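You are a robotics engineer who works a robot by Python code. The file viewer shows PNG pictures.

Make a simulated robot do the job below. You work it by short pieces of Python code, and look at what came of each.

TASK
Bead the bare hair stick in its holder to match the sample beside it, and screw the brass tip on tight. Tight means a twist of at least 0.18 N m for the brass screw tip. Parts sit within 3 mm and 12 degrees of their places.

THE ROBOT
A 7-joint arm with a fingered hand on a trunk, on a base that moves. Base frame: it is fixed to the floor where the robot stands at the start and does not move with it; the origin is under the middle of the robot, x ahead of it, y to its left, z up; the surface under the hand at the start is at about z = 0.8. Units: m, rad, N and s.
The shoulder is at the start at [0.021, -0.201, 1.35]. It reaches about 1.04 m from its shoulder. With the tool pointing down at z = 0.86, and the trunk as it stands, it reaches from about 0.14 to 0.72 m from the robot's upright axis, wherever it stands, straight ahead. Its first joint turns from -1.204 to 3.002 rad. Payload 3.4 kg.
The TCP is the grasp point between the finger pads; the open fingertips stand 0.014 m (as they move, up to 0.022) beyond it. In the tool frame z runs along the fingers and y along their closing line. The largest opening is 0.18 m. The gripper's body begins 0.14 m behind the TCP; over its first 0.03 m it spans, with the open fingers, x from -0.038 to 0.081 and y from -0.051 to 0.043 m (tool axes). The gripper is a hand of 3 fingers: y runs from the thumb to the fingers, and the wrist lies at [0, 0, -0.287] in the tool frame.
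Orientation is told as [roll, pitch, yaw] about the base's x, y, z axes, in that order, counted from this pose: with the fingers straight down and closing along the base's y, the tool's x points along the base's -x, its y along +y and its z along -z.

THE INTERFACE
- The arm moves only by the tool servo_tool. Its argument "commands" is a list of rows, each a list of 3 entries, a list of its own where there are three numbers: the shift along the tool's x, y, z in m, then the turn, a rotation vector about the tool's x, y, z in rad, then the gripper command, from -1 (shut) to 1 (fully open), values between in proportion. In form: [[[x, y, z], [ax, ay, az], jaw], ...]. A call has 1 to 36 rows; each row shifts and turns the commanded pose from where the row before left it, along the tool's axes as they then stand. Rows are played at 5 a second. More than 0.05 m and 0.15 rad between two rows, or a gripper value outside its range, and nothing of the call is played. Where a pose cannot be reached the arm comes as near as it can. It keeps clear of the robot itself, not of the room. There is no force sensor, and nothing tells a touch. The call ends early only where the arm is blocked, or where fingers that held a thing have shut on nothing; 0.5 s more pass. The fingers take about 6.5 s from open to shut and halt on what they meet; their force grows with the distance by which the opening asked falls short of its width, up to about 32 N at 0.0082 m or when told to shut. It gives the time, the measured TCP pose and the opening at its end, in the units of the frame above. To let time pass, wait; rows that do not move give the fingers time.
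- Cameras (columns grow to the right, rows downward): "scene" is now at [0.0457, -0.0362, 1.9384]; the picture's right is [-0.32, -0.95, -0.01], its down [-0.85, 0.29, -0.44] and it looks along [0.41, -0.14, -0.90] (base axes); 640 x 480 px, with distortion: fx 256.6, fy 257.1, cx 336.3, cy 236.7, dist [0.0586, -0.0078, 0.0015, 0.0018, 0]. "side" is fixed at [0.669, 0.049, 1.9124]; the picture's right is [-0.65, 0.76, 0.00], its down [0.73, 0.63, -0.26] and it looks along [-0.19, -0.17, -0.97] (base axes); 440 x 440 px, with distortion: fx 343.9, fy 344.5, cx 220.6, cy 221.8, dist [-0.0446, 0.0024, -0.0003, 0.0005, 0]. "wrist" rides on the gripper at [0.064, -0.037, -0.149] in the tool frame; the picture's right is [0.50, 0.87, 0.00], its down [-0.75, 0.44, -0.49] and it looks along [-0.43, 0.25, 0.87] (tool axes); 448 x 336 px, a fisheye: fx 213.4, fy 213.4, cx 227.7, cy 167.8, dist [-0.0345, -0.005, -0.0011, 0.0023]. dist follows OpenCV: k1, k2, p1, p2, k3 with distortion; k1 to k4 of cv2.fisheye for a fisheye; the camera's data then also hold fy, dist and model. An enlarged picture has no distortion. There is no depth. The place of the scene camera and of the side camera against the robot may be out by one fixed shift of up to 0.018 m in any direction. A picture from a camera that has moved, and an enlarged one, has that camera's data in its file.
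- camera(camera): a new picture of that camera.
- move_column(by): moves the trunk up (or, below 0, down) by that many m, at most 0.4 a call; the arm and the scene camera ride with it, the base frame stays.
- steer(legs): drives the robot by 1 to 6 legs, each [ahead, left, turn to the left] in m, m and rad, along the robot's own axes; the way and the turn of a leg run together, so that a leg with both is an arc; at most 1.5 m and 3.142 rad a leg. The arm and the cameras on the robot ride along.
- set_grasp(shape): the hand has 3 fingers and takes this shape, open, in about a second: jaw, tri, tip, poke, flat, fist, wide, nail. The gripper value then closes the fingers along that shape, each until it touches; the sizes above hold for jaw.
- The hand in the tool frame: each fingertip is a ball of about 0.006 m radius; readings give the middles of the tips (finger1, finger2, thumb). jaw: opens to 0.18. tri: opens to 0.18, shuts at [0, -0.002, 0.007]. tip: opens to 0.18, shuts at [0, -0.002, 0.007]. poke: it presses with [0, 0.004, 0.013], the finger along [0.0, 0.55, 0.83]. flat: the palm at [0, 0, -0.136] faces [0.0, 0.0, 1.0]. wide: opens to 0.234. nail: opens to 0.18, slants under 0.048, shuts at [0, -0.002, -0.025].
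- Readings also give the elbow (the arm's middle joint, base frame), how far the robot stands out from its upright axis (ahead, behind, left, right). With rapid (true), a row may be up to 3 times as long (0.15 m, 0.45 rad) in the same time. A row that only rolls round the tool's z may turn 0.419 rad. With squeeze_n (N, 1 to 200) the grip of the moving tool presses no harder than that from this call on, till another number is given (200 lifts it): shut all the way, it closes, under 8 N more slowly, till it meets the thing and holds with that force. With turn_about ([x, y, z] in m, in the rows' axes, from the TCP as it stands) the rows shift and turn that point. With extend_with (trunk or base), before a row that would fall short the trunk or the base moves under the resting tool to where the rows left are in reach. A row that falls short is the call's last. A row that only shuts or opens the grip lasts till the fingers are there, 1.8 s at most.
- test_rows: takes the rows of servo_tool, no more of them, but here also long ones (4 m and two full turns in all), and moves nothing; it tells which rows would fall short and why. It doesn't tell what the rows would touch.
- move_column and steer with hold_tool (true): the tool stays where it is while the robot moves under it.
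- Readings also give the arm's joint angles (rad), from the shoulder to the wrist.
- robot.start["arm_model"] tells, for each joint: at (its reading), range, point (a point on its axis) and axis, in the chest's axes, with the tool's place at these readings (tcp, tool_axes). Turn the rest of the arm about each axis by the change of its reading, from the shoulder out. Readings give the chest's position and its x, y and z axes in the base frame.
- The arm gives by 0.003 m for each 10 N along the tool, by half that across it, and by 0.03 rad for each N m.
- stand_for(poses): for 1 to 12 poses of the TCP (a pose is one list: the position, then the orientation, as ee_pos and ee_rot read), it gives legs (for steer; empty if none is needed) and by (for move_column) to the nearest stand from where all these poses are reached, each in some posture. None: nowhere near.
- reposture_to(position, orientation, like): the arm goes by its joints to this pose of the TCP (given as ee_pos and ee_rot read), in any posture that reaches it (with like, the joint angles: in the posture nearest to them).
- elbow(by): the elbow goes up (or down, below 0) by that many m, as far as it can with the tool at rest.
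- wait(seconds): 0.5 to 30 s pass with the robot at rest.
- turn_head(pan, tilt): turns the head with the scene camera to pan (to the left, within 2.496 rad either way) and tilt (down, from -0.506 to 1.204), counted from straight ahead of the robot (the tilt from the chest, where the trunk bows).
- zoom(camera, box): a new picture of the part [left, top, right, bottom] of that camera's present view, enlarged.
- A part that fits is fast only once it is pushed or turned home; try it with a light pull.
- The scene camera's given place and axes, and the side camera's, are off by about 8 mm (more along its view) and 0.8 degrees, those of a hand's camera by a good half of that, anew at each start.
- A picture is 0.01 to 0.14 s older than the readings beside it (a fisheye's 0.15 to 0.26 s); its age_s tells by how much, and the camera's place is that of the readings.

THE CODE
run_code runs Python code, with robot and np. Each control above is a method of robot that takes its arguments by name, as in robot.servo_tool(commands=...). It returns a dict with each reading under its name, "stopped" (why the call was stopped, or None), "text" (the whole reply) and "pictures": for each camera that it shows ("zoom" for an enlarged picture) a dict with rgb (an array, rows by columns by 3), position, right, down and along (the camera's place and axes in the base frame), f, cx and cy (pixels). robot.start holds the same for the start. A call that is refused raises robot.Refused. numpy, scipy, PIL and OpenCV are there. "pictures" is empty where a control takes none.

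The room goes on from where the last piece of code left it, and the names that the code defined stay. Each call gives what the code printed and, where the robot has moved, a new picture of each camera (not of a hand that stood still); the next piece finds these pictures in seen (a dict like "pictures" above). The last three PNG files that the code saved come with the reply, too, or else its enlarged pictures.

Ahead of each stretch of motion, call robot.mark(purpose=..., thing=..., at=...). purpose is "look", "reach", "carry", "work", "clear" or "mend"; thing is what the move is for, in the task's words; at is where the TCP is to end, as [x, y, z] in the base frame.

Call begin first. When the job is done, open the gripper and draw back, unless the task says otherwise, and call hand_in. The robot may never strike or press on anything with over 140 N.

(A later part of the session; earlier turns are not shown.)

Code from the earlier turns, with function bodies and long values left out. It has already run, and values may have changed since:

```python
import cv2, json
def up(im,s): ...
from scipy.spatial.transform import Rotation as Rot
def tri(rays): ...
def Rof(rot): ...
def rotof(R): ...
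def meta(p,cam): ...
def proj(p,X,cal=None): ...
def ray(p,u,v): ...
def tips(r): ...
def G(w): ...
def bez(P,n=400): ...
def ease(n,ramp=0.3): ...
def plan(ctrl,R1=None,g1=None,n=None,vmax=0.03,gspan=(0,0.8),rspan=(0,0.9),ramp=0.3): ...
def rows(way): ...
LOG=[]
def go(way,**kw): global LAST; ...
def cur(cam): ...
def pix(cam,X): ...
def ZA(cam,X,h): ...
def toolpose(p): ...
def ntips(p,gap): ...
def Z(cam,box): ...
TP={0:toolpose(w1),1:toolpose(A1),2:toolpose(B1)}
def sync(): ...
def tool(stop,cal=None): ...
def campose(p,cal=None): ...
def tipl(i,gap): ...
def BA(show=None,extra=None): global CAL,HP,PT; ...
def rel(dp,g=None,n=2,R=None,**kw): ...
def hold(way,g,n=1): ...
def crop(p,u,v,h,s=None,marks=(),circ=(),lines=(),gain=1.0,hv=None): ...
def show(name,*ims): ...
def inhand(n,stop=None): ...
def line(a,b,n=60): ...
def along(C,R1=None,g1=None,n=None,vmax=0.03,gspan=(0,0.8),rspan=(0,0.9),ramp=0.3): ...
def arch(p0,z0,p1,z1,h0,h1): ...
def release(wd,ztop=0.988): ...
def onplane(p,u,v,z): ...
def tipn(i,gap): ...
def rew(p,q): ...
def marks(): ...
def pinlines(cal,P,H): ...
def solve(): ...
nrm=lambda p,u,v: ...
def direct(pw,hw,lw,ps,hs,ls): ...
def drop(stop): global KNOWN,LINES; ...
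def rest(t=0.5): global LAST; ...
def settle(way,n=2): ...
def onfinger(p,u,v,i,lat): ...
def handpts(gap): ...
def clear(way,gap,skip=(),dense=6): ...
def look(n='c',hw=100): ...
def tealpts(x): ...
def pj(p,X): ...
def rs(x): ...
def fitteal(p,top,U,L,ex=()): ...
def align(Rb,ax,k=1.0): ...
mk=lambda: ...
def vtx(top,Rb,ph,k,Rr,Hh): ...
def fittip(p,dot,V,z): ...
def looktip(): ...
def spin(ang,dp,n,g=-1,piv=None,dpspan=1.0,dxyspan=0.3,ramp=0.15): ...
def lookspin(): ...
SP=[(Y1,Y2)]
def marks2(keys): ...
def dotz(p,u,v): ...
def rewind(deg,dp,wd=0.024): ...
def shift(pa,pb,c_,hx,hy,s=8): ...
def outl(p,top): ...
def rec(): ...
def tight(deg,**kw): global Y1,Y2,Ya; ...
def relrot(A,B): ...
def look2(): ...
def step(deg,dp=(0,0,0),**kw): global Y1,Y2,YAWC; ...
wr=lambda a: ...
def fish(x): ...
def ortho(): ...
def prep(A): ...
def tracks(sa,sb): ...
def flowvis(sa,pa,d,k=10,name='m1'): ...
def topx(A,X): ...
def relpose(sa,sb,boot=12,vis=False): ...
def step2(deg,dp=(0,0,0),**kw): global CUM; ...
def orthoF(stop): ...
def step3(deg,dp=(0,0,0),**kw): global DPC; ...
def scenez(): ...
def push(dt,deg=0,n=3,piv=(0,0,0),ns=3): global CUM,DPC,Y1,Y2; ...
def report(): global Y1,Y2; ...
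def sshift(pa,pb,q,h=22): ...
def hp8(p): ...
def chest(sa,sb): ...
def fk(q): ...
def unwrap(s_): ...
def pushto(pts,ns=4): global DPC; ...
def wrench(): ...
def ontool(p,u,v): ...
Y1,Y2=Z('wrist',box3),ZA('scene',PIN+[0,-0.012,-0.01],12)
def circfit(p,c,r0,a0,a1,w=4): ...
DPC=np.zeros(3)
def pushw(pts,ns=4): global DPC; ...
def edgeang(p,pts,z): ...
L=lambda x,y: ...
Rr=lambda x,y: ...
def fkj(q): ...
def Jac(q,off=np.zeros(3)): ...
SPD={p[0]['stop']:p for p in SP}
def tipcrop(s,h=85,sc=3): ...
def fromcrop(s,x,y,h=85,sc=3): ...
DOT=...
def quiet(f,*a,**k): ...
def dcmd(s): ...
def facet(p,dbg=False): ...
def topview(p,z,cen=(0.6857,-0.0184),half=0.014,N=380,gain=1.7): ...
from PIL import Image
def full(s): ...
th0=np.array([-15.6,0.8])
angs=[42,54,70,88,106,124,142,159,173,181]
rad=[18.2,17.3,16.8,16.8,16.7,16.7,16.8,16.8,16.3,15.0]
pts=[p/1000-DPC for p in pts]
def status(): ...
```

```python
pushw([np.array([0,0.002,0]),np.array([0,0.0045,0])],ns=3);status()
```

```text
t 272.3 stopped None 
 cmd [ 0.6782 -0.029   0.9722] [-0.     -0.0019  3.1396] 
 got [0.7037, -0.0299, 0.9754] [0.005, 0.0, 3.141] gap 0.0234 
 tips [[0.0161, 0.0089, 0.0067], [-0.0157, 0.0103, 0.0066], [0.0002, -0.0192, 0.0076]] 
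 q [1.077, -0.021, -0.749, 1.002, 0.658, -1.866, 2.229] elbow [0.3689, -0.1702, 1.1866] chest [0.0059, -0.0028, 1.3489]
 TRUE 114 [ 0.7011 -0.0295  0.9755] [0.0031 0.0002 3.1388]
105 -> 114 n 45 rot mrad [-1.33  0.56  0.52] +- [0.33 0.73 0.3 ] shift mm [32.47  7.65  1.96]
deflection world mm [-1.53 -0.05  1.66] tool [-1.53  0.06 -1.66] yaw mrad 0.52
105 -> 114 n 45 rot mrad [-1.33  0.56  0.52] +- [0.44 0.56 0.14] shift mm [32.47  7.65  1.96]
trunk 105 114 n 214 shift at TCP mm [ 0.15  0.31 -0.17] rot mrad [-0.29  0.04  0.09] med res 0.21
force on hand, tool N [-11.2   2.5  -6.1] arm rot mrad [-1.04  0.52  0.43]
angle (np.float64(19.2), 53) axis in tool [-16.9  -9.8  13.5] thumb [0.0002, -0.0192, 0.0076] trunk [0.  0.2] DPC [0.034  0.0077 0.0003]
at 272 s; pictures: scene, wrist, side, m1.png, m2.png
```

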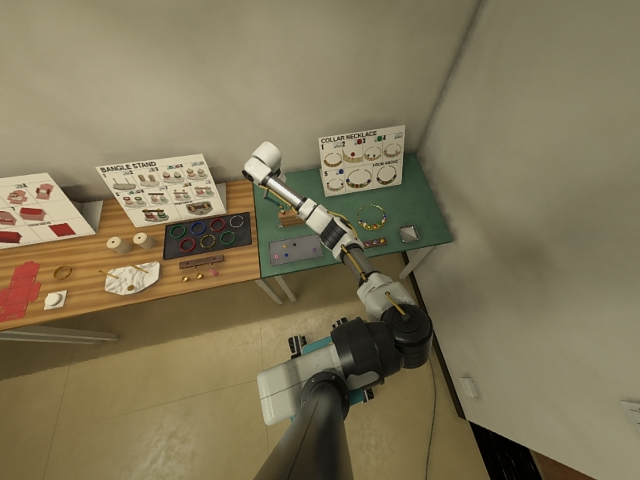

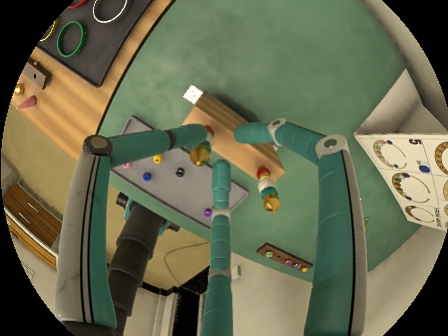

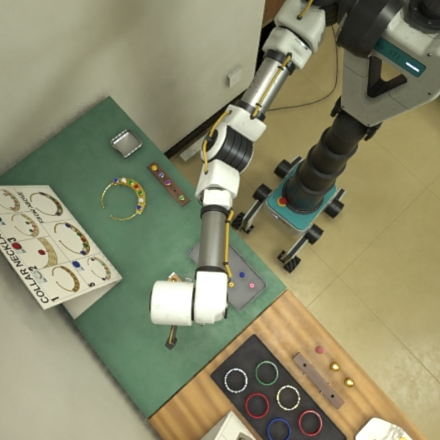

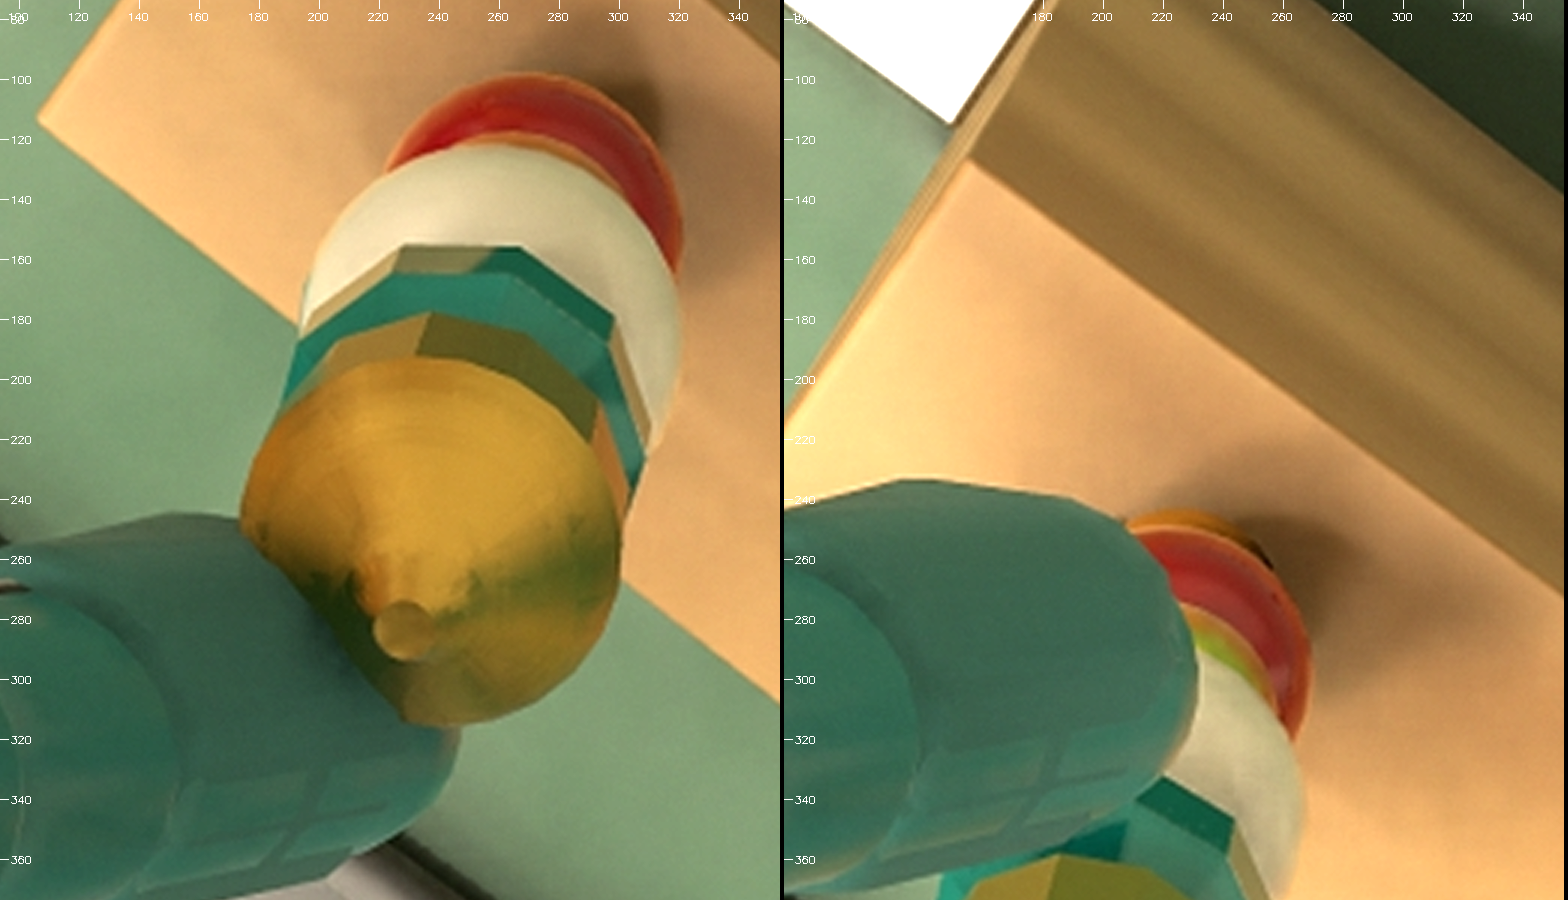

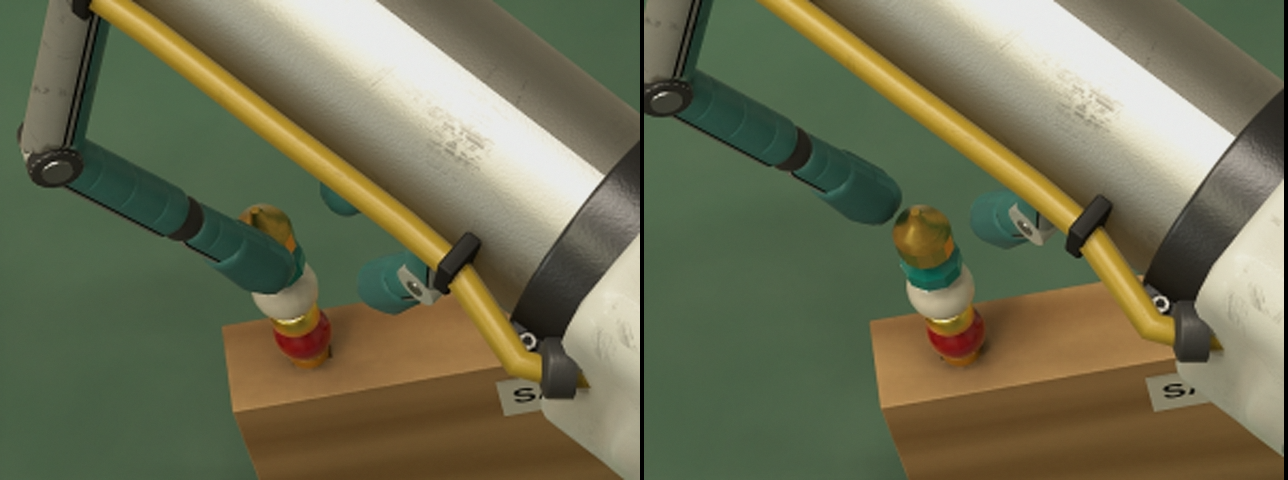

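```python
A2=ZA('wrist',np.array([0.6857,-0.0184,0.968]),30);print('facet now',facet(A2))
def dyaw(s):
    c_=LOG[s-1][0]
    if 'R' not in c_: return np.zeros(3)
    return Rot.from_matrix(c_['R']@TP[s-1][1].T).as_rotvec()
for ref,ss in((83,(84,85,86,87,88,89,90)),):
    acc=np.zeros(3);ap=np.zeros(3)
    for s in ss:
        acc=acc+dyaw(s);ap=ap+dcmd(s);f=relpose(ref,s,boot=6);r_=LOG[s-1][1]
        print('   ',s,'cmd',np.round(acc*1e3,1),'defl rot',np.round((f[:3]-acc)*1e3,2),'defl pos',np.round((f[3:]-ap)*1e3,1),'trunk',np.round((np.array(r_['chest axes'][2][:2])-[0.0077,-0.0021])*1e3,1))
for s in range(67,84):
    r_=LOG[s-1][1]
    try: print(s,np.round(dyaw(s)*1e3,1),'TP',np.round(Rot.from_matrix(TP[s][1]@TP[s-1][1].T).as_rotvec()*1e3,1),r_['ee_rot'],r_['joint angles'][4:],np.round((np.array(r_['chest axes'][2][:2])-[0.0077,-0.0021])*1e3,1))
    except Exception as e: print(s,'-',r_['ee_rot'])
def sc_(s):
    p=SPD[s][1];q=proj(p,[0.6857,-0.0184,0.908]);im=crop(p,q[0],q[1],48,s=4,gain=1.6);cv2.putText(im,str(s),(40,60),0,1,(255,255,0),2);return im
Image.fromarray(np.vstack([np.hstack([sc_(s) for s in r]) for r in ([75,82,88,96],[100,105,110,114])])).save('m1.png')
```

```text
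facet now (np.float64(19.781217865409396), array([684.3392, -19.6094]), 76, np.float64(0.011782170966310623))
83 -> 84 n 101 rot mrad [-0.99  0.64  0.47] +- [0.06 0.05 0.04] shift mm [-0.25  1.77 -0.92]
    84 cmd [0. 0. 0.] defl rot [-0.99  0.64  0.47] defl pos [-0.3  1.3  0.6] trunk [-0.3  0.2]
83 -> 85 n 74 rot mrad [  -2.2     1.76 -153.51] +- [0.11 0.14 0.08] shift mm [ 0.49  0.86 -1.55]
    85 cmd [   0.1   -0.2 -157.1] defl rot [-2.29  1.96  3.57] defl pos [0.1 1.6 1.5] trunk [-0.6  0.5]
83 -> 86 n 71 rot mrad [  -2.24    1.4  -152.58] +- [0.11 0.13 0.09] shift mm [ 0.73  0.97 -1.56]
    86 cmd [   0.1   -0.2 -157.1] defl rot [-2.33  1.6   4.5 ] defl pos [0.3 1.7 1.4] trunk [-0.5  0.5]
83 -> 87 n 24 rot mrad [   4.97    2.95 -239.51] +- [1.05 2.22 0.13] shift mm [-1.28  4.38 -2.83]
    87 cmd [  -0.1   -0.5 -244.3] defl rot [5.06 3.43 4.84] defl pos [-1.5  4.5  0.2] trunk [-0.1  1.5]
83 -> 88 n 32 rot mrad [   3.7     1.69 -243.33] +- [0.13 0.36 0.12] shift mm [ 0.07  0.96 -3.13]
    88 cmd [  -0.1   -0.5 -244.3] defl rot [3.79 2.17 1.01] defl pos [-0.2  1.1 -0.1] trunk [0. 0.]
83 -> 89 n 13 rot mrad [  -0.1     2.49 -395.97] +- [2.63 1.57 2.47] shift mm [-1.24  6.58  2.96]
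    89 cmd [  -6.     1.1 -401.4] defl rot [5.86 1.38 5.46] defl pos [-1.   6.5  1.3] trunk [0.  2.2]
83 -> 90 n 14 rot mrad [  -2.04    5.42 -398.94] +- [1.25 1.76 0.35] shift mm [-1.08  2.    1.31]
    90 cmd [  -6.     1.1 -401.4] defl rot [3.91 4.31 2.49] defl pos [-0.9  1.9 -0.4] trunk [0.1 0.2]
67 [  -0.4    3.  -506.1] TP [  -2.5   -0.4 -507.2] [-0.002, 0.005, 2.009] [1.274, -1.552, -2.649] [ 0.2 -0.3]
68 [0. 0. 0.] TP [-0.   0.2 -0.7] [-0.002, 0.005, 2.007] [1.274, -1.553, -2.644] [ 0.1 -0.3]
69 [    5.8    -7.  -2356.2] TP [   10.4    -7.7 -2356.1] [0.001, -0.006, -0.348] [1.073, -1.669, -0.342] [ 0.2 -0.1]
70 [   10.9    -3.9 -1832.6] TP [    8.1    -7.8 -1833.2] [0.01, -0.002, -2.183] [0.805, -1.787, 1.381] [-0.2  0.2]
71 [   1.6   -1.6 -261.8] TP [   3.1    0.3 -261. ] [0.007, 0.002, -2.443] [0.752, -1.805, 1.616] [-0.3  0.2]
72 [   1.5   -1.6 -349.1] TP [   5.4   -5.6 -354.8] [0.006, 0.009, -2.8] [0.693, -1.824, 1.948] [-1.4 -1.2]
73 [0. 0. 0.] TP [-0.7  2.4  3.9] [0.005, 0.006, -2.795] [0.696, -1.822, 1.943] [0. 0.]
74 [0. 0. 0.] TP [-0.2 -0.  -0.1] [0.005, 0.006, -2.795] [0.696, -1.822, 1.941] [0.  0.1]
75 [0. 0. 0.] TP [-0.1  0.1  0. ] [0.005, 0.006, -2.795] [0.696, -1.822, 1.941] [0.  0.1]
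76 - [0.005, 0.006, -2.795]
77 - [0.005, 0.006, -2.795]
78 [ -0.   -0.  663.2] TP [  0.1   2.1 661.9] [0.003, 0.002, -2.131] [0.838, -1.838, 1.351] [-0.1  0. ]
79 [0. 0. 0.] TP [ 0.5 -1.  -0.4] [0.002, 0.004, -2.132] [0.838, -1.841, 1.353] [0.1 0. ]
80 [   1.6    0.7 -349.1] TP [   2.4    2.9 -345.3] [-0.003, 0.003, -2.478] [0.766, -1.864, 1.663] [0.3 0. ]
81 [   0.9    1.1 -349.1] TP [   5.   -14.6 -348.8] [0.001, 0.021, -2.83] [0.703, -1.873, 1.986] [3.2 1.9]
82 [0. 0. 0.] TP [-7.7 15.5 -1.6] [0.004, 0.004, -2.829] [0.709, -1.892, 1.99] [0. 0.]
83 [  2.9   3.4 157.1] TP [  5.2   4.6 155.7] [-0.003, 0.0, -2.673] [0.737, -1.874, 1.841] [0.  0.1]
Traceback (most recent call last):
  File "code188", line 17, in <module>
    Image.fromarray(np.vstack([np.hstack([sc_(s) for s in r]) for r in ([75,82,88,96],[100,105,110,114])])).save('m1.png')
                                          ~~~^^^
  File "code188", line 16, in sc_
    p=SPD[s][1];q=proj(p,[0.6857,-0.0184,0.908]);im=crop(p,q[0],q[1],48,s=4,gain=1.6);cv2.putText(im,str(s),(40,60),0,1,(255,255,0),2);return im
      ~~~^^^
KeyError: 114
at 272 s; pictures: 1250_zoom.png
```

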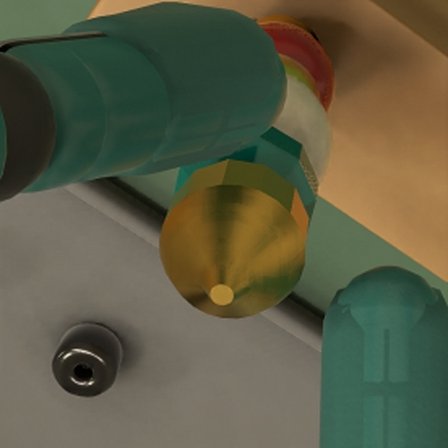

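```python
SPD={p[0]['stop']:p for p in SP}
ims=[]
for s in (91,92,94,97,98,87):
    p=SPD[s][0];o,Rt,_=tool(s);thw=o+Rt@np.array(LOG[s-1][1]['fingertips'][2]);q=proj(p,thw);oc,_=campose(p);rr=p['f']*0.006/np.linalg.norm(thw-oc)
    im=crop(p,220,320,125,s=2,gain=1.6,circ=[(*q,rr)],marks=[q]);cv2.putText(im,str(s),(40,60),0,1,(255,255,0),2);ims.append(im)
Image.fromarray(np.vstack([np.hstack(ims[:3]),np.hstack(ims[3:])])).save('m2.png')
Image.fromarray(np.vstack([np.hstack([sc_(s) for s in r]) for r in ([75,82,88,96],[100,105,110,114])])).save('m1.png')
```

```text
at 272 s; pictures: m2.png, m1.png
```

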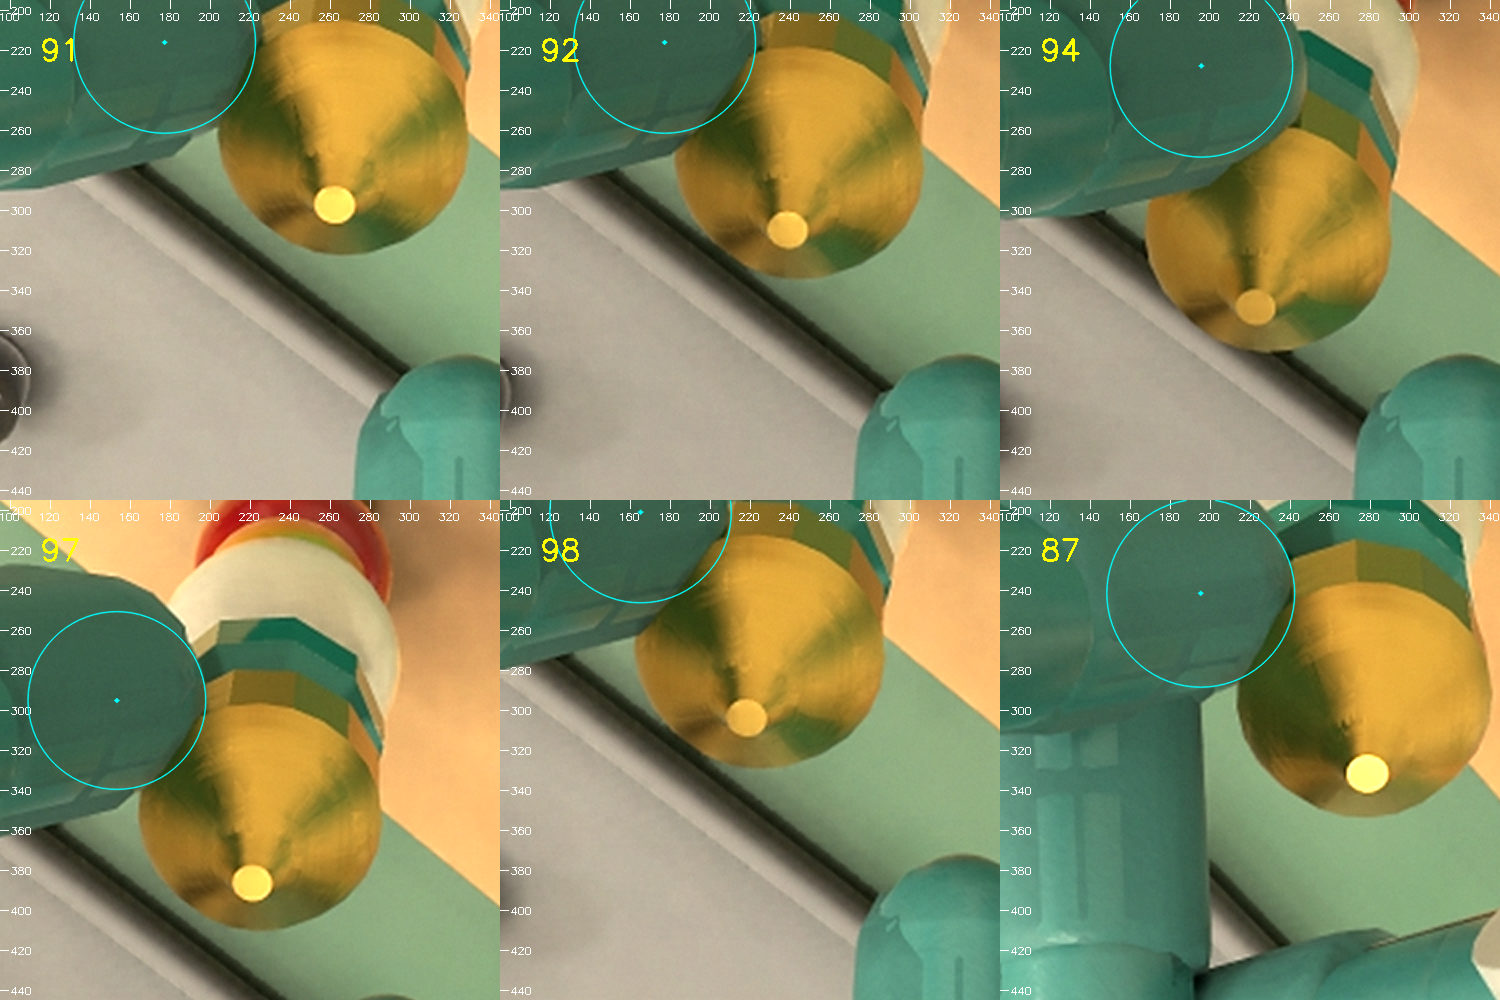

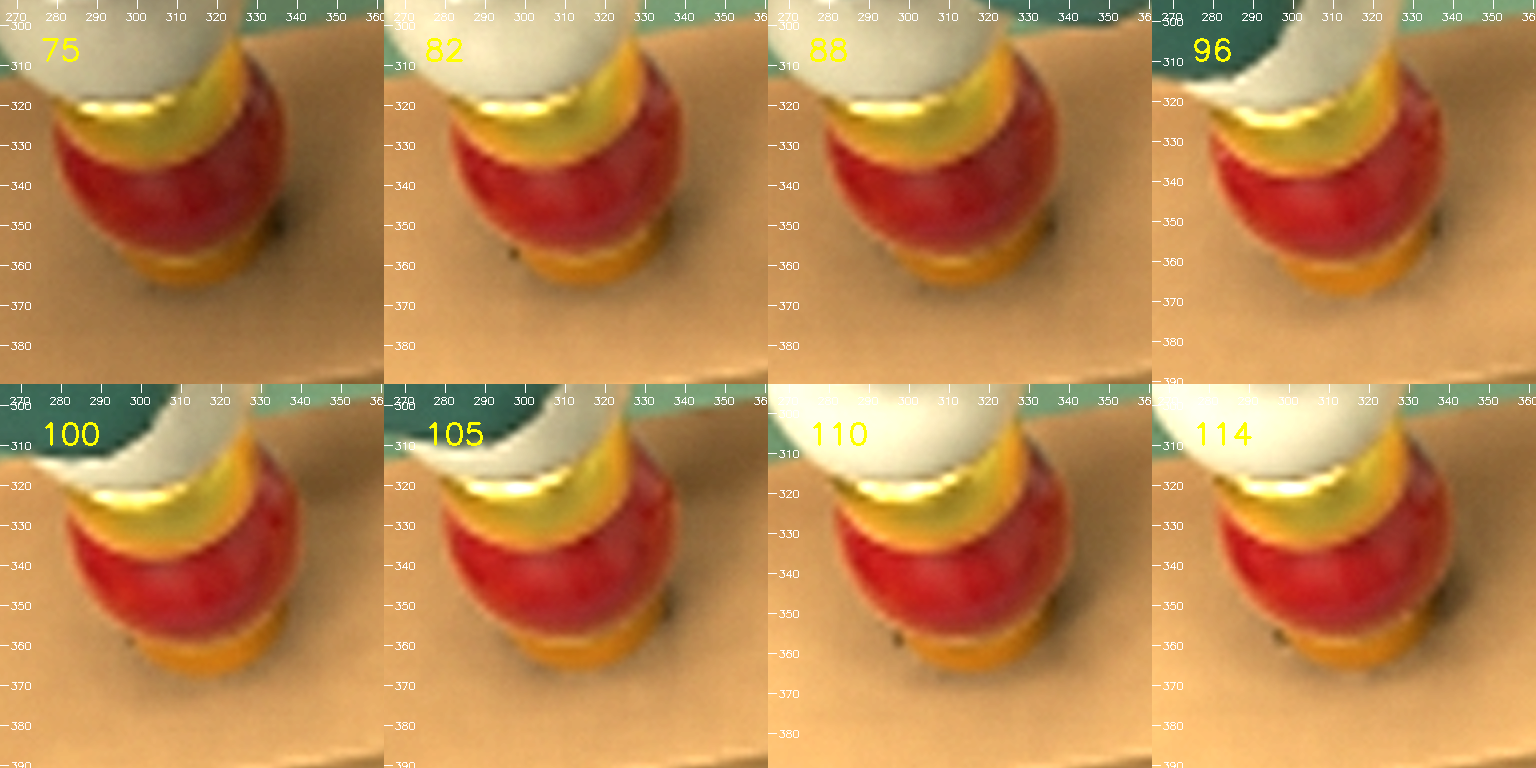

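```python
DOT.update({91:(262,297),92:(238.5,309.5),94:(222.5,348.5),97:(221,386.5),98:(218,304),87:(279,331.5),111:(198,263),112:(221.5,278),113:(228.5,283.5)})
for s in (87,91,92,94,97,98,101,103,104,106,107,108,109,111,112,113):
    d=DOT[s];top=onplane(SPD[s][0],*d,0.9795);o,Rt,_=tool(s);r_=LOG[s-1][1];th=np.array(r_['fingertips'][2]);thw=o+Rt@th
    base=np.array([0.6857,-0.0185,0.88]);ax=top+(base-top)*(0.9795-thw[2])/(0.9795-0.88);v=(thw-ax)[:2]*1000
    tr=(np.array(r_['chest axes'][2][:2])-[0.0077,-0.0021])*1e3;Fh=tr*[1.22,1]
    print(s,'g',round(LOG[s-1][0].get('g',0),3),'thumb y',th[1],'z',round(thw[2],4),'r',round(np.linalg.norm(v),1),'ang',round(np.degrees(np.arctan2(v[1],v[0]))),'| F',round(np.linalg.norm(Fh),1),'ang',round(np.degrees(np.arctan2(Fh[1],Fh[0]))%360),'top',np.round(top[:2]*1000-[685.7,-18.5],1))
for s in range(43,87):
    c_,r_=LOG[s-1]
    if c_.get('g')!=-1: continue
    T=np.array(r_['fingertips'])[:,:2]*1000;c=np.linalg.solve(2*(T[1:]-T[0]),(T[1:]**2).sum(1)-(T[0]**2).sum())
    print(s,r_['shape'],'R',round(np.linalg.norm(T[0]-c),1),'c',np.round(c,1),r_['finger_gap'],[l for l in r_['text'].split('\n') if 'N' in l and 'sque' in l][:1])
print(LOG[83][1]['text'])
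```

```text
87 g -1 thumb y -0.0056 z 0.966 r 11.8 ang 103 | F 1.5 ang 95 top [ 1.3 -2.9]
91 g -0.733 thumb y -0.0213 z 0.9652 r 12.6 ang 102 | F 0.7 ang 109 top [-1.4 -2.2]
92 g -0.733 thumb y -0.0213 z 0.9652 r 11.1 ang 87 | F 3.8 ang 96 top [-0.3 -0.5]
94 g -0.733 thumb y -0.0186 z 0.9661 r 11.4 ang 55 | F 4.3 ang 80 top [ 0.2 -1.8]
97 g -0.733 thumb y -0.0197 z 0.9657 r 11.7 ang 88 | F 1.4 ang 90 top [ 1.3 -1.9]
98 g -0.733 thumb y -0.0235 z 0.9645 r 11.1 ang 79 | F 4.5 ang 95 top [ 1.3 -1.3]
101 g -0.733 thumb y -0.0191 z 0.963 r 11.4 ang 167 | F 4.7 ang 174 top [1.9 1.4]
103 g -0.733 thumb y -0.0198 z 0.9661 r 11.7 ang 178 | F 7.7 ang 177 top [2.1 1.9]
104 g -0.733 thumb y -0.0198 z 0.9626 r 10.6 ang 180 | F 12.4 ang 173 top [1.8 1.5]
106 g -0.733 thumb y -0.0202 z 0.968 r 11.5 ang 178 | F 10.4 ang 175 top [2.3 1.6]
107 g -0.733 thumb y -0.0178 z 0.9687 r 11.2 ang 178 | F 11.0 ang 174 top [ 1.6 -0.9]
108 g -0.733 thumb y -0.0165 z 0.9697 r 11.3 ang 177 | F 11.3 ang 179 top [2.4 0.6]
109 g -0.733 thumb y -0.0165 z 0.9699 r 11.2 ang 174 | F 11.5 ang 185 top [3.  2.6]
111 g -0.733 thumb y -0.0199 z 0.965 r 10.7 ang -176 | F 11.4 ang 175 top [2.3 1.3]
112 g -0.733 thumb y -0.017 z 0.9682 r 10.1 ang -179 | F 11.4 ang 174 top [1.4 1.9]
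113 g -0.733 thumb y -0.017 z 0.9654 r 10.9 ang 177 | F 11.6 ang 180 top [2.3 1.6]
43 nail R 12.4 c [-1.   0.1] 0.0131 []
44 nail R 12.4 c [-1.   0.1] 0.0131 []
45 nail R 12.4 c [-0.7  0.9] 0.0127 []
46 nail R 12.4 c [-0.7  0.9] 0.0127 []
47 nail R 12.8 c [-1.   1.3] 0.0127 []
48 nail R 12.0 c [-0.7  0.5] 0.0122 []
49 nail R 11.8 c [-0.5  0.5] 0.0115 []
50 nail R 12.1 c [-0.7  0.7] 0.0128 []
51 nail R 12.1 c [-0.7  0.7] 0.0128 []
53 nail R 11.8 c [0.7 0.3] 0.0123 []
54 nail R 11.1 c [-0.2  0.2] 0.0122 []
55 nail R 11.6 c [0.7 0.6] 0.0122 []
57 nail R 11.6 c [0.7 0.8] 0.0133 []
58 nail R 12.1 c [0.2 0.3] 0.0139 []
59 nail R 11.5 c [0.8 0.5] 0.0132 []
60 nail R 11.3 c [0.5 0.3] 0.0132 []
61 nail R 12.2 c [-0.7  1.2] 0.0132 []
63 nail R 12.2 c [1.8 0.7] 0.0123 []
64 nail R 11.6 c [0.8 0. ] 0.0123 []
65 nail R 11.6 c [2.2 0.7] 0.0119 []
66 nail R 11.5 c [2.2 0.9] 0.0116 []
68 nail R 12.1 c [1.  0.9] 0.0145 []
69 nail R 11.8 c [-0.2  0.7] 0.0134 []
70 nail R 12.0 c [ 0.6 -0.5] 0.0142 []
71 nail R 11.8 c [ 0.3 -0.6] 0.0142 []
72 nail R 11.2 c [ 3.4 -2.4] 0.0123 []
79 tri R 10.3 c [-0.1  0.3] 0.02 []
80 tri R 10.8 c [ 0.3 -0.2] 0.0185 []
81 tri R 20.4 c [17.4 -5.3] 0.0 []
84 tri R 11.1 c [-0.5  2. ] 0.0116 []
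85 tri R 10.9 c [-0.7  1.8] 0.0123 []
time: 212.5
ee_pos: [0.6869, -0.019, 0.9719]
ee_rot: [-0.002, 0.0, -2.673]
finger_gap: 0.0116
shape: tri
fingertips: [[0.0102, 0.005, 0.0069], [-0.0102, 0.0073, 0.0074], [0.0004, -0.0091, 0.0053]]
joint angles: [1.061, 0.017, -0.822, 1.098, 0.735, -1.873, 1.841]
elbow: [0.368, -0.1824, 1.1796]
joints allow a turn about the tool's z of: [1.571, -5.061]
trunk travel left (down, up): [-0.455, 0.088]
robot x, y, heading: [0.0013, -0.0005, 0.001]
stands out: [0.751, 0.255, 0.236, 0.277]
chest position: [0.0056, -0.0027, 1.3478]
chest axes: [[1.0, 0.0, -0.0074], [0.0, 1.0, 0.0019], [0.0074, -0.0019, 1.0]]
head pan, tilt: [-0.328, 1.117]
at 272 s; pictures: none, as the robot has not moved
```

```python
import matplotlib
matplotlib.use('Agg')
```

```text
Traceback (most recent call last):
  File "code191", line 1, in <module>
    import matplotlib
ModuleNotFoundError: No module named 'matplotlib'
at 272 s; pictures: none, as the robot has not moved
```

```python
ims=[]
for s in (103,104,100,105):
    p=SPD[s][0];q=proj(p,[0.690,-0.0184,0.925]);im=crop(p,q[0],q[1],75,hv=50,s=5,gain=1.35);cv2.putText(im,str(s),(40,60),0,1,(255,255,0),2);ims.append(im)
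Image.fromarray(np.vstack([np.hstack(ims[:2]),np.hstack(ims[2:])])).save('m1.png')
import glob,os
fs=sorted(glob.glob('*.png'),key=os.path.getmtime);print(len(fs),fs[:60],os.getcwd())
```

```text
4 ['m0.png', 'm3.png', 'm2.png', 'm1.png'] /workdir/runs/start0
at 272 s; pictures: m1.png
```

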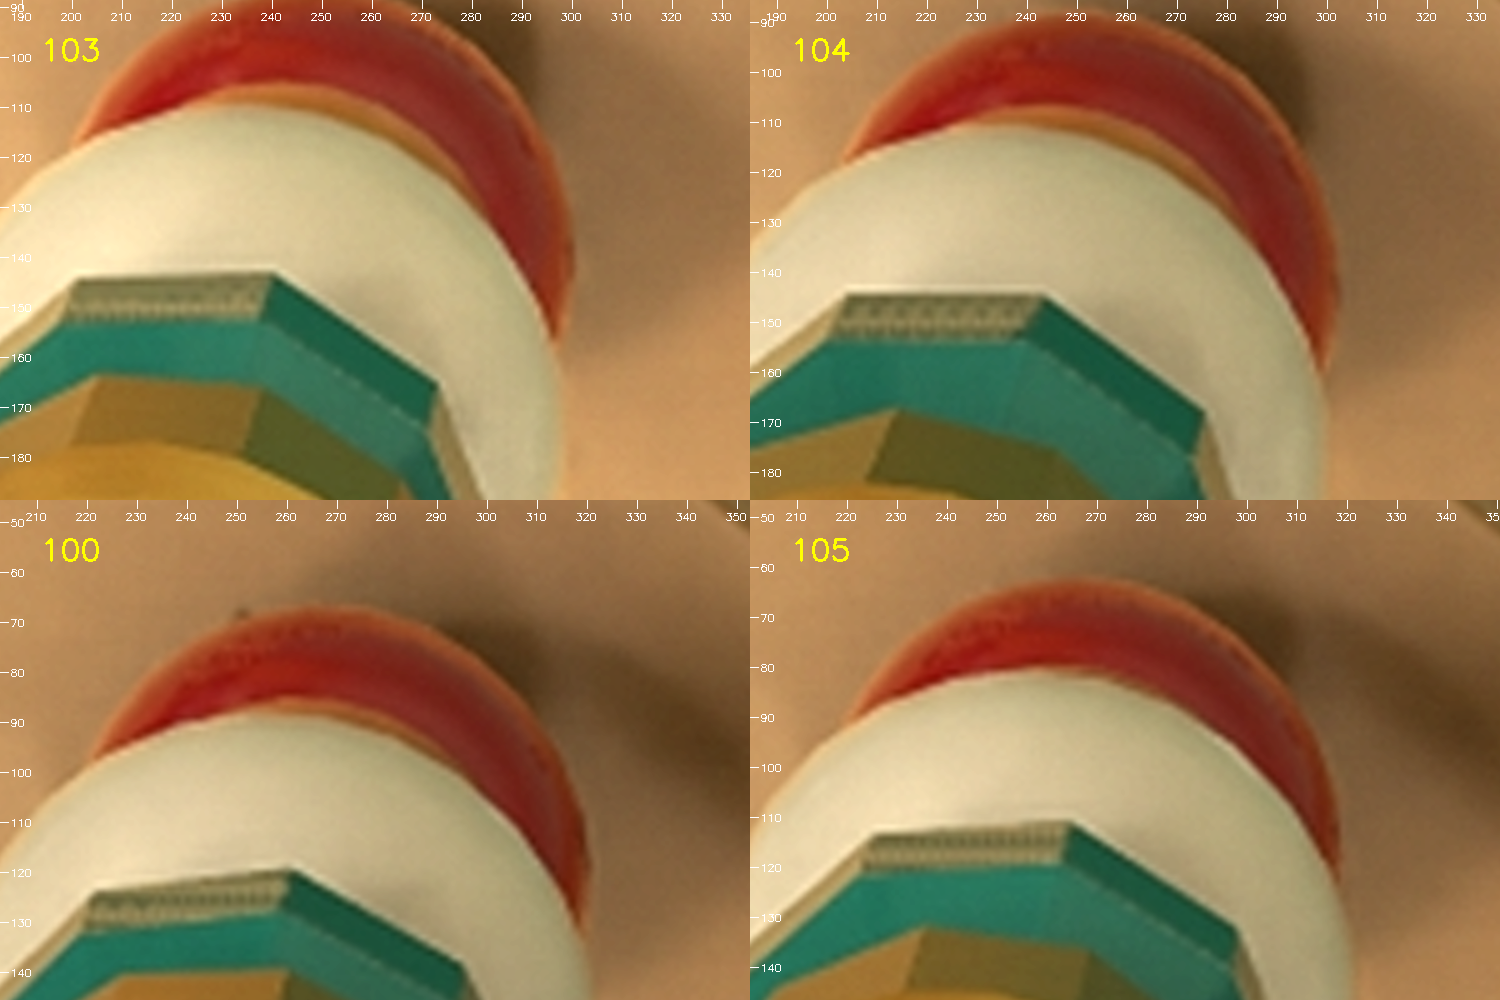

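```python
def sc2(s):
    p=SPD[s][1];q=proj(p,[0.6857,-0.0184,0.942]);im=crop(p,q[0],q[1],50,hv=90,s=4,gain=1.6);cv2.putText(im,str(s),(40,60),0,1,(255,255,0),2);return im
show('m1',*[sc2(s) for s in (99,102,110,114)])
from scipy import ndimage
def patchshift(sa,sb,z,h=14):
    pa,pb=SPD[sa][1],SPD[sb][1];qa,qb=proj(pa,[0.6857,-0.0184,z]),proj(pb,[0.6857,-0.0184,z])
    a=cv2.resize(cv2.getRectSubPix(np.ascontiguousarray(pa['rgb']),(64,2*h),tuple(qa)),None,fx=5,fy=5,interpolation=cv2.INTER_CUBIC)
    b=cv2.resize(cv2.getRectSubPix(np.ascontiguousarray(pb['rgb']),(64+30,2*h+30),tuple(qb)),None,fx=5,fy=5,interpolation=cv2.INTER_CUBIC)
    m=cv2.matchTemplate(b,a,cv2.TM_CCOEFF_NORMED);_,v,_,l=cv2.minMaxLoc(m);return np.array(l)/5-15,round(v,2)
for sa,sb in((99,102),(102,110),(102,114),(110,114)):
    print(sa,sb,[patchshift(sa,sb,z) for z in (0.90,0.915,0.93,0.945,0.975)])
```

```text
99 102 [(array([ 0.6, -0.4]), 0.98), (array([ 0. , -0.4]), 0.99), (array([ 0. , -0.6]), 0.99), (array([ 0.2, -0.4]), 0.95), (array([-0.2,  0. ]), 0.87)]
102 110 [(array([ 0., -1.]), 0.99), (array([-0.2, -2. ]), 0.98), (array([-0.2, -2.6]), 0.98), (array([ 0. , -2.4]), 0.97), (array([-2.2,  7.2]), 0.67)]
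102 114 [(array([ 0.2, -1.2]), 0.99), (array([ 0., -2.]), 0.98), (array([ 0. , -2.8]), 0.98), (array([ 0. , -2.4]), 0.97), (array([-0.2,  1.2]), 0.67)]
110 114 [(array([ 0.2, -0.2]), 0.99), (array([0., 0.]), 0.98), (array([ 0. , -0.2]), 0.99), (array([0.2, 0. ]), 0.99), (array([ 0.8, -0.2]), 0.88)]
at 272 s; pictures: m1.png
```

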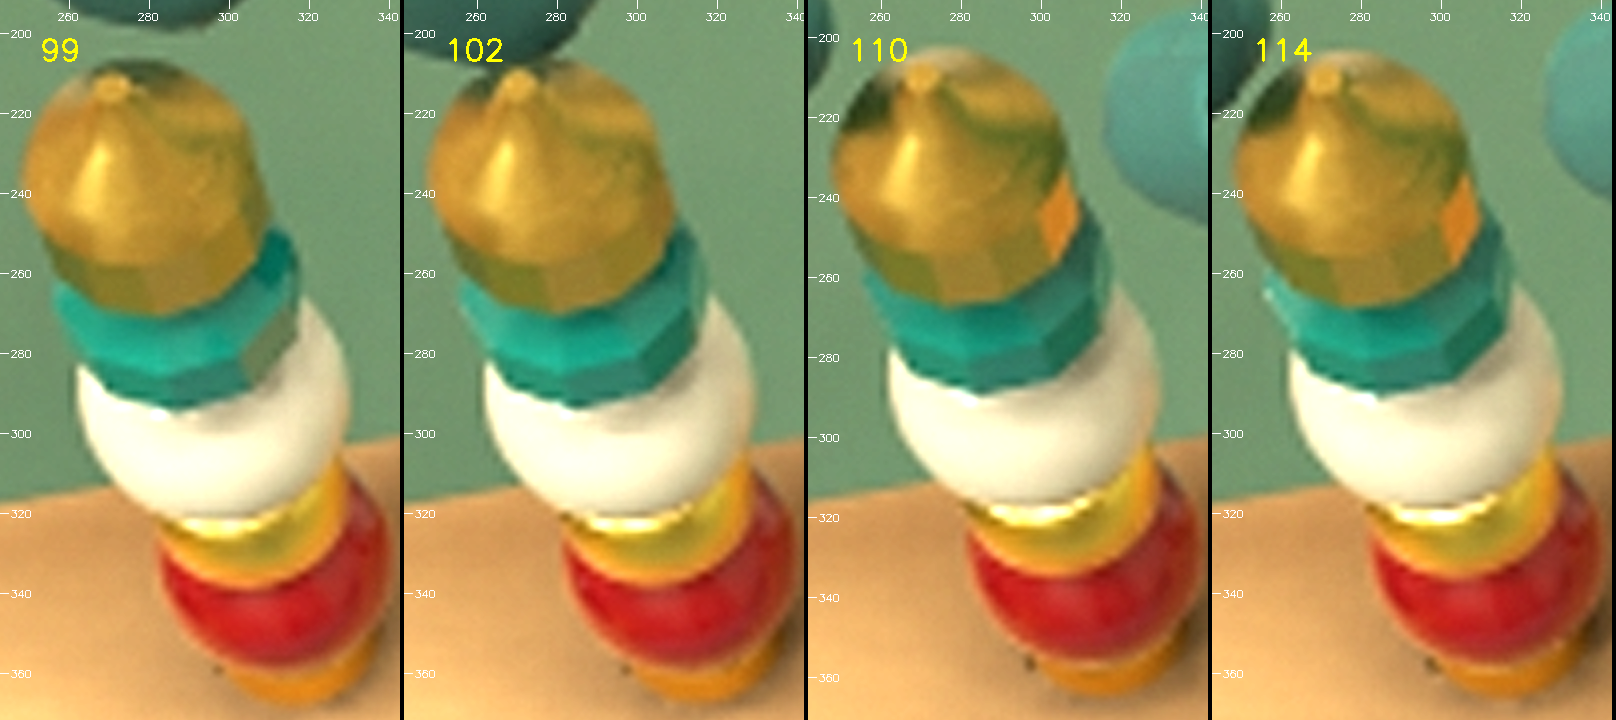

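```python
robot.mark(purpose='work',thing='brass tip',at=[0.693,-0.044,0.973])
REF=len(LOG);DPC=np.zeros(3)
box3=[150,116,222,188];Y1=Z('wrist',box3)
pts=[np.array(q) for q in ([0,-3.0,-0.5],[-0.6,-7.2,-1.1],[-2.2,-10.3,-1.5])]
for x_ in (5,9,14,19,24,28,31,32.5):
    pts.append(np.array([-x_,-10.8-5.5*max(0,x_-7)/25.5,-1.5]))
pushw([p/1000 for p in pts],ns=4);status()
```

```text
t 275.9 stopped None 
 cmd [ 0.6686 -0.0458  0.974 ] [-0.     -0.0019  3.1396] 
 got [0.6931, -0.044, 0.9755] [-0.01, 0.04, 3.086] gap 0.0248 
 tips [[0.0161, 0.0089, 0.0067], [-0.0157, 0.0103, 0.0066], [-0.0004, -0.0212, 0.0078]] 
 q [0.974, 0.04, -0.696, 1.236, 0.606, -1.934, 2.316] elbow [0.3509, -0.1953, 1.154] chest [0.0202, -0.0006, 1.3482]
 TRUE 115 [ 0.6915 -0.0434  0.9749] [-0.0052  0.04    3.0851]
114 -> 115 n 84 rot mrad [  9.01 -40.46 -55.3 ] +- [0.23 0.57 0.21] shift mm [-10.84 -15.1   -1.09]
deflection world mm [21.66  1.2   0.41] tool [21.55 -2.42  0.46] yaw mrad -55.3
114 -> 115 n 84 rot mrad [  9.01 -40.46 -55.3 ] +- [0.02 0.19 0.05] shift mm [-10.84 -15.1   -1.09]
trunk 114 115 n 210 shift at TCP mm [ 8.33  1.89 -6.38] rot mrad [-4.04  4.44 -0.95] med res 2.52
force on hand, tool N [ 90.7  -0.6 -20.8] arm rot mrad [ 13.05 -44.9  -54.35]
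angle None axis in tool None thumb [-0.0004, -0.0212, 0.0078] trunk [10.2  1.6] DPC [-0.0325 -0.0163 -0.0015]
at 276 s; pictures: scene, wrist, side, m1.png, m2.png
```

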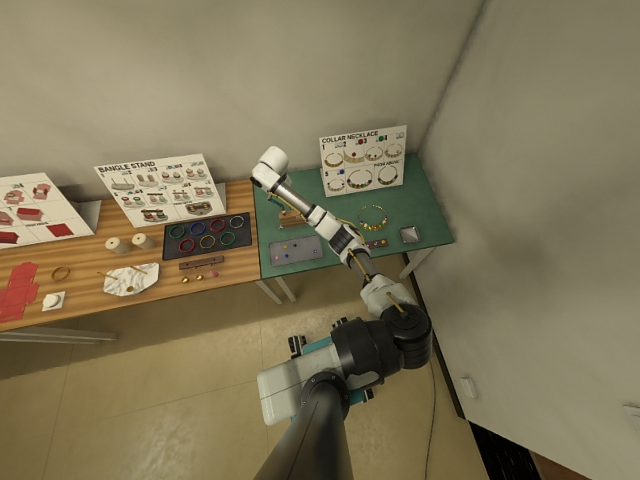

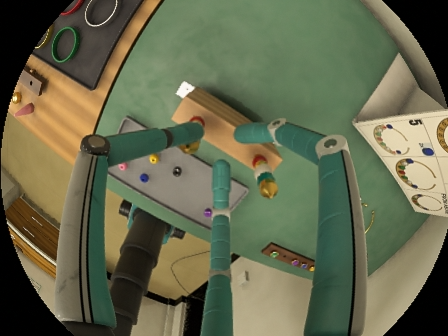

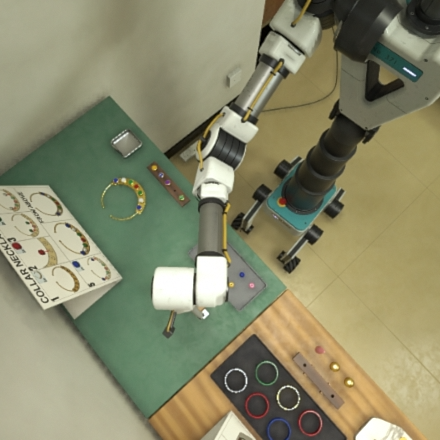

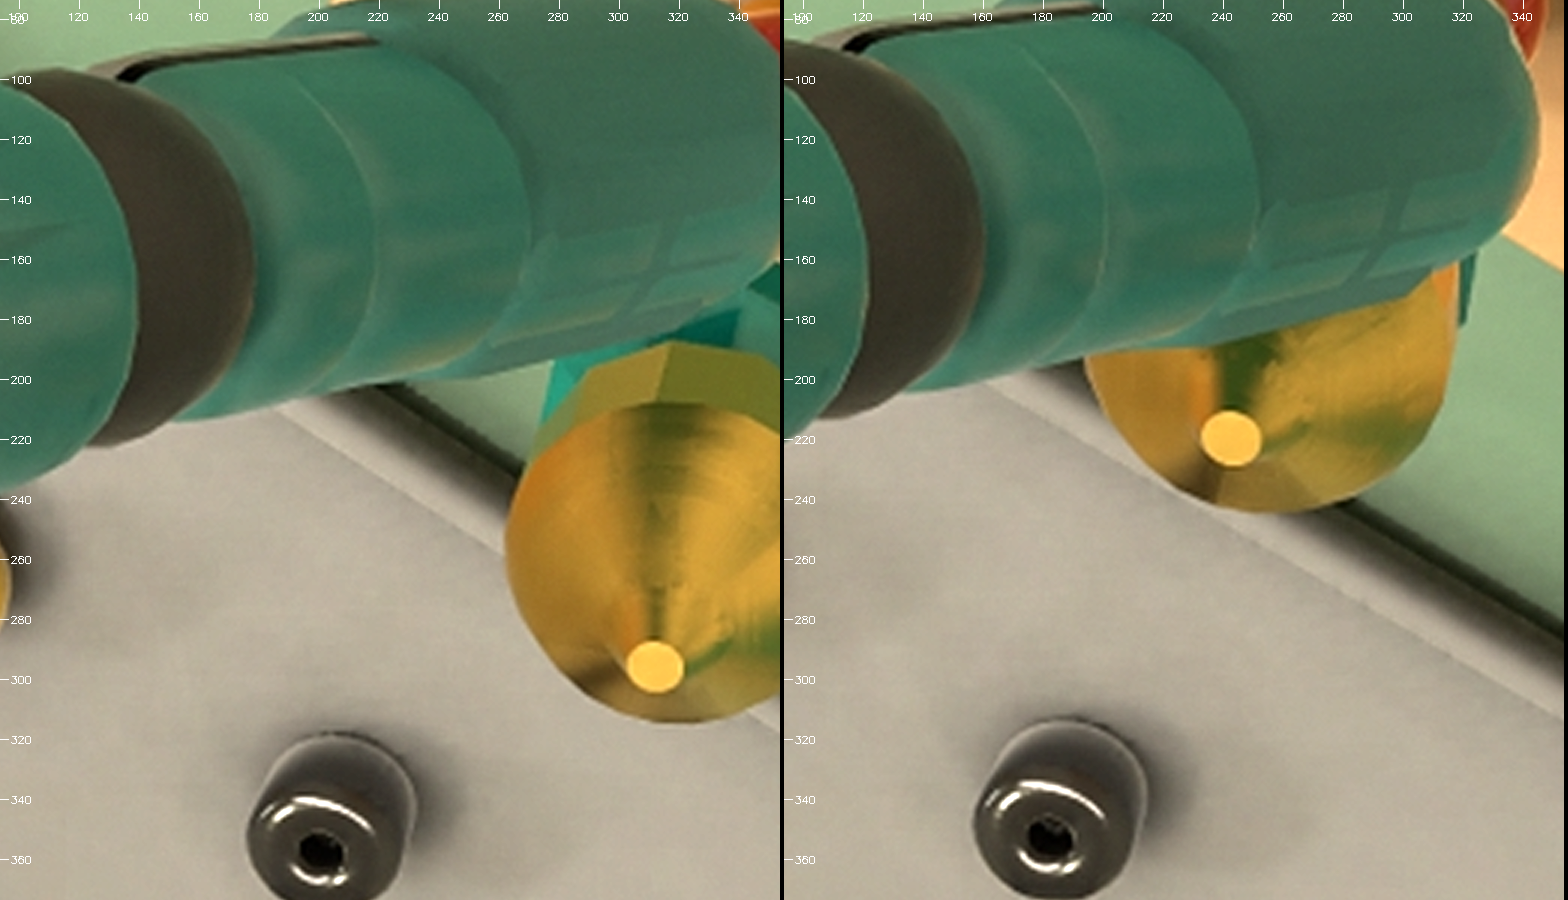

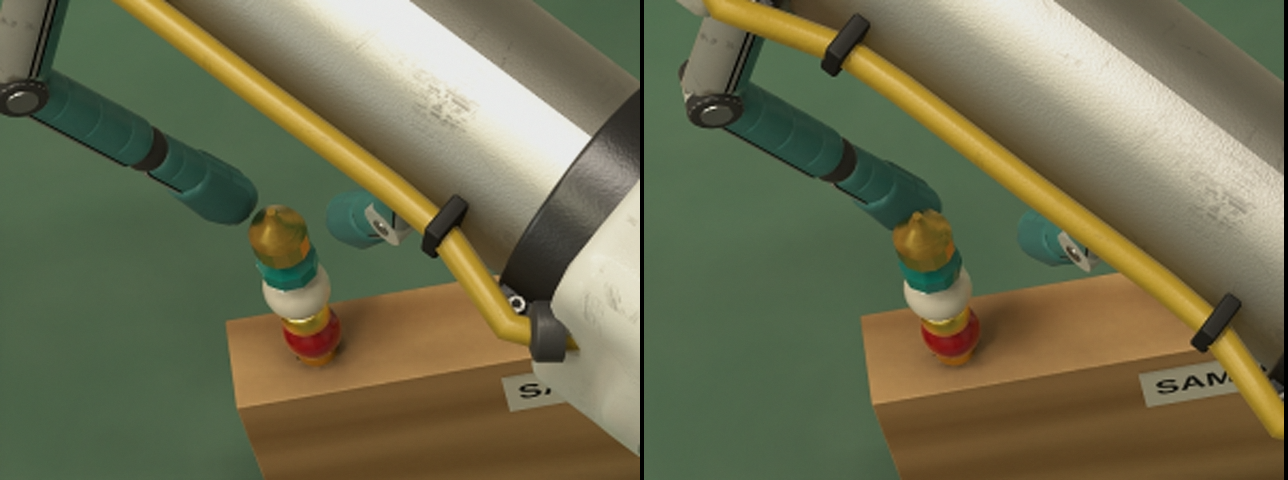

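```python
def finddot(p,guess=None):
    im=p['rgb'].astype(int);m=((im[...,0]>135)&(im[...,1]>105)&(im[...,2]<90)).astype(np.uint8);m=cv2.morphologyEx(m,cv2.MORPH_OPEN,np.ones((5,5)))
    n,lab,st,ce=cv2.connectedComponentsWithStats(m);c=[i for i in range(1,n) if 150<st[i,4]<450 and abs(st[i,2]-st[i,3])<5];return ce[c[0]] if c else None
def st2():
    s=len(LOG);d=finddot(Y1);o,Rt,_=tool(s);r_=LOG[-1][1];tr=(np.array(r_['chest axes'][2][:2])-[0.0077,-0.0021])*1e3
    print('dot',d,'top in tool',None if d is None else np.round(Rt.T@(onplane(Y1,*d,0.9795)-o)*1000,1),'thumb',r_['fingertips'][2],'F units',np.round(tr*[1.22,1],1),'|F|',round(np.linalg.norm(tr*[1.22,1]),1),'DPC',DPC)
    SPD[s]=(Y1,Y2);show('m3',*[sc2(k) for k in sorted(SPD)[-3:]])
st2()
pushw([np.array([0.0003,-0.002,0]),np.array([0.0007,-0.004,0]),np.array([0.001,-0.006,0])],ns=3);st2()
```

```text
dot [242.6187 219.8249] top in tool [-10.9 -22.3  -4.9] thumb [-0.0004, -0.0212, 0.0078] F units [12.4  1.6] |F| 12.5 DPC [-0.0325 -0.0163 -0.0015]
t 277.3 stopped None 
 cmd [ 0.6925 -0.0494  0.9749] [-0.     -0.0019  3.1396] 
 got [0.692, -0.0457, 0.9751] [-0.013, 0.04, 3.087] gap 0.0249 
 tips [[0.0161, 0.0089, 0.0067], [-0.0157, 0.0103, 0.0066], [-0.0004, -0.0212, 0.0078]] 
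 q [0.97, 0.047, -0.691, 1.241, 0.609, -1.934, 2.309] elbow [0.3552, -0.195, 1.1522] chest [0.0189, 0.0015, 1.3489]
 TRUE 116 [ 0.692  -0.0432  0.9741] [-0.0103  0.0421  3.0887]
114 -> 116 n 83 rot mrad [ 13.81 -40.37 -52.02] +- [0.17 0.42 0.16] shift mm [-10.67 -15.71  -0.83]
deflection world mm [20.83  6.59  0.67] tool [20.46 -7.68  0.28] yaw mrad -52.02
114 -> 116 n 83 rot mrad [ 13.81 -40.37 -52.02] +- [0.09 0.34 0.01] shift mm [-10.67 -15.71  -0.83]
trunk 114 116 n 210 shift at TCP mm [ 8.16  3.52 -6.11] rot mrad [-5.3   4.62 -0.72] med res 2.04
force on hand, tool N [ 85.1 -25.3 -20.7] arm rot mrad [ 19.11 -44.98 -51.3 ]
dot [242.8638 219.3191] top in tool [-10.4 -22.4  -5.6] thumb [-0.0004, -0.0212, 0.0078] F units [12.2  3.4] |F| 12.7 DPC [-0.0315 -0.0223 -0.0015]
at 277 s; pictures: scene, wrist, side, m1.png, m2.png, m3.png
```

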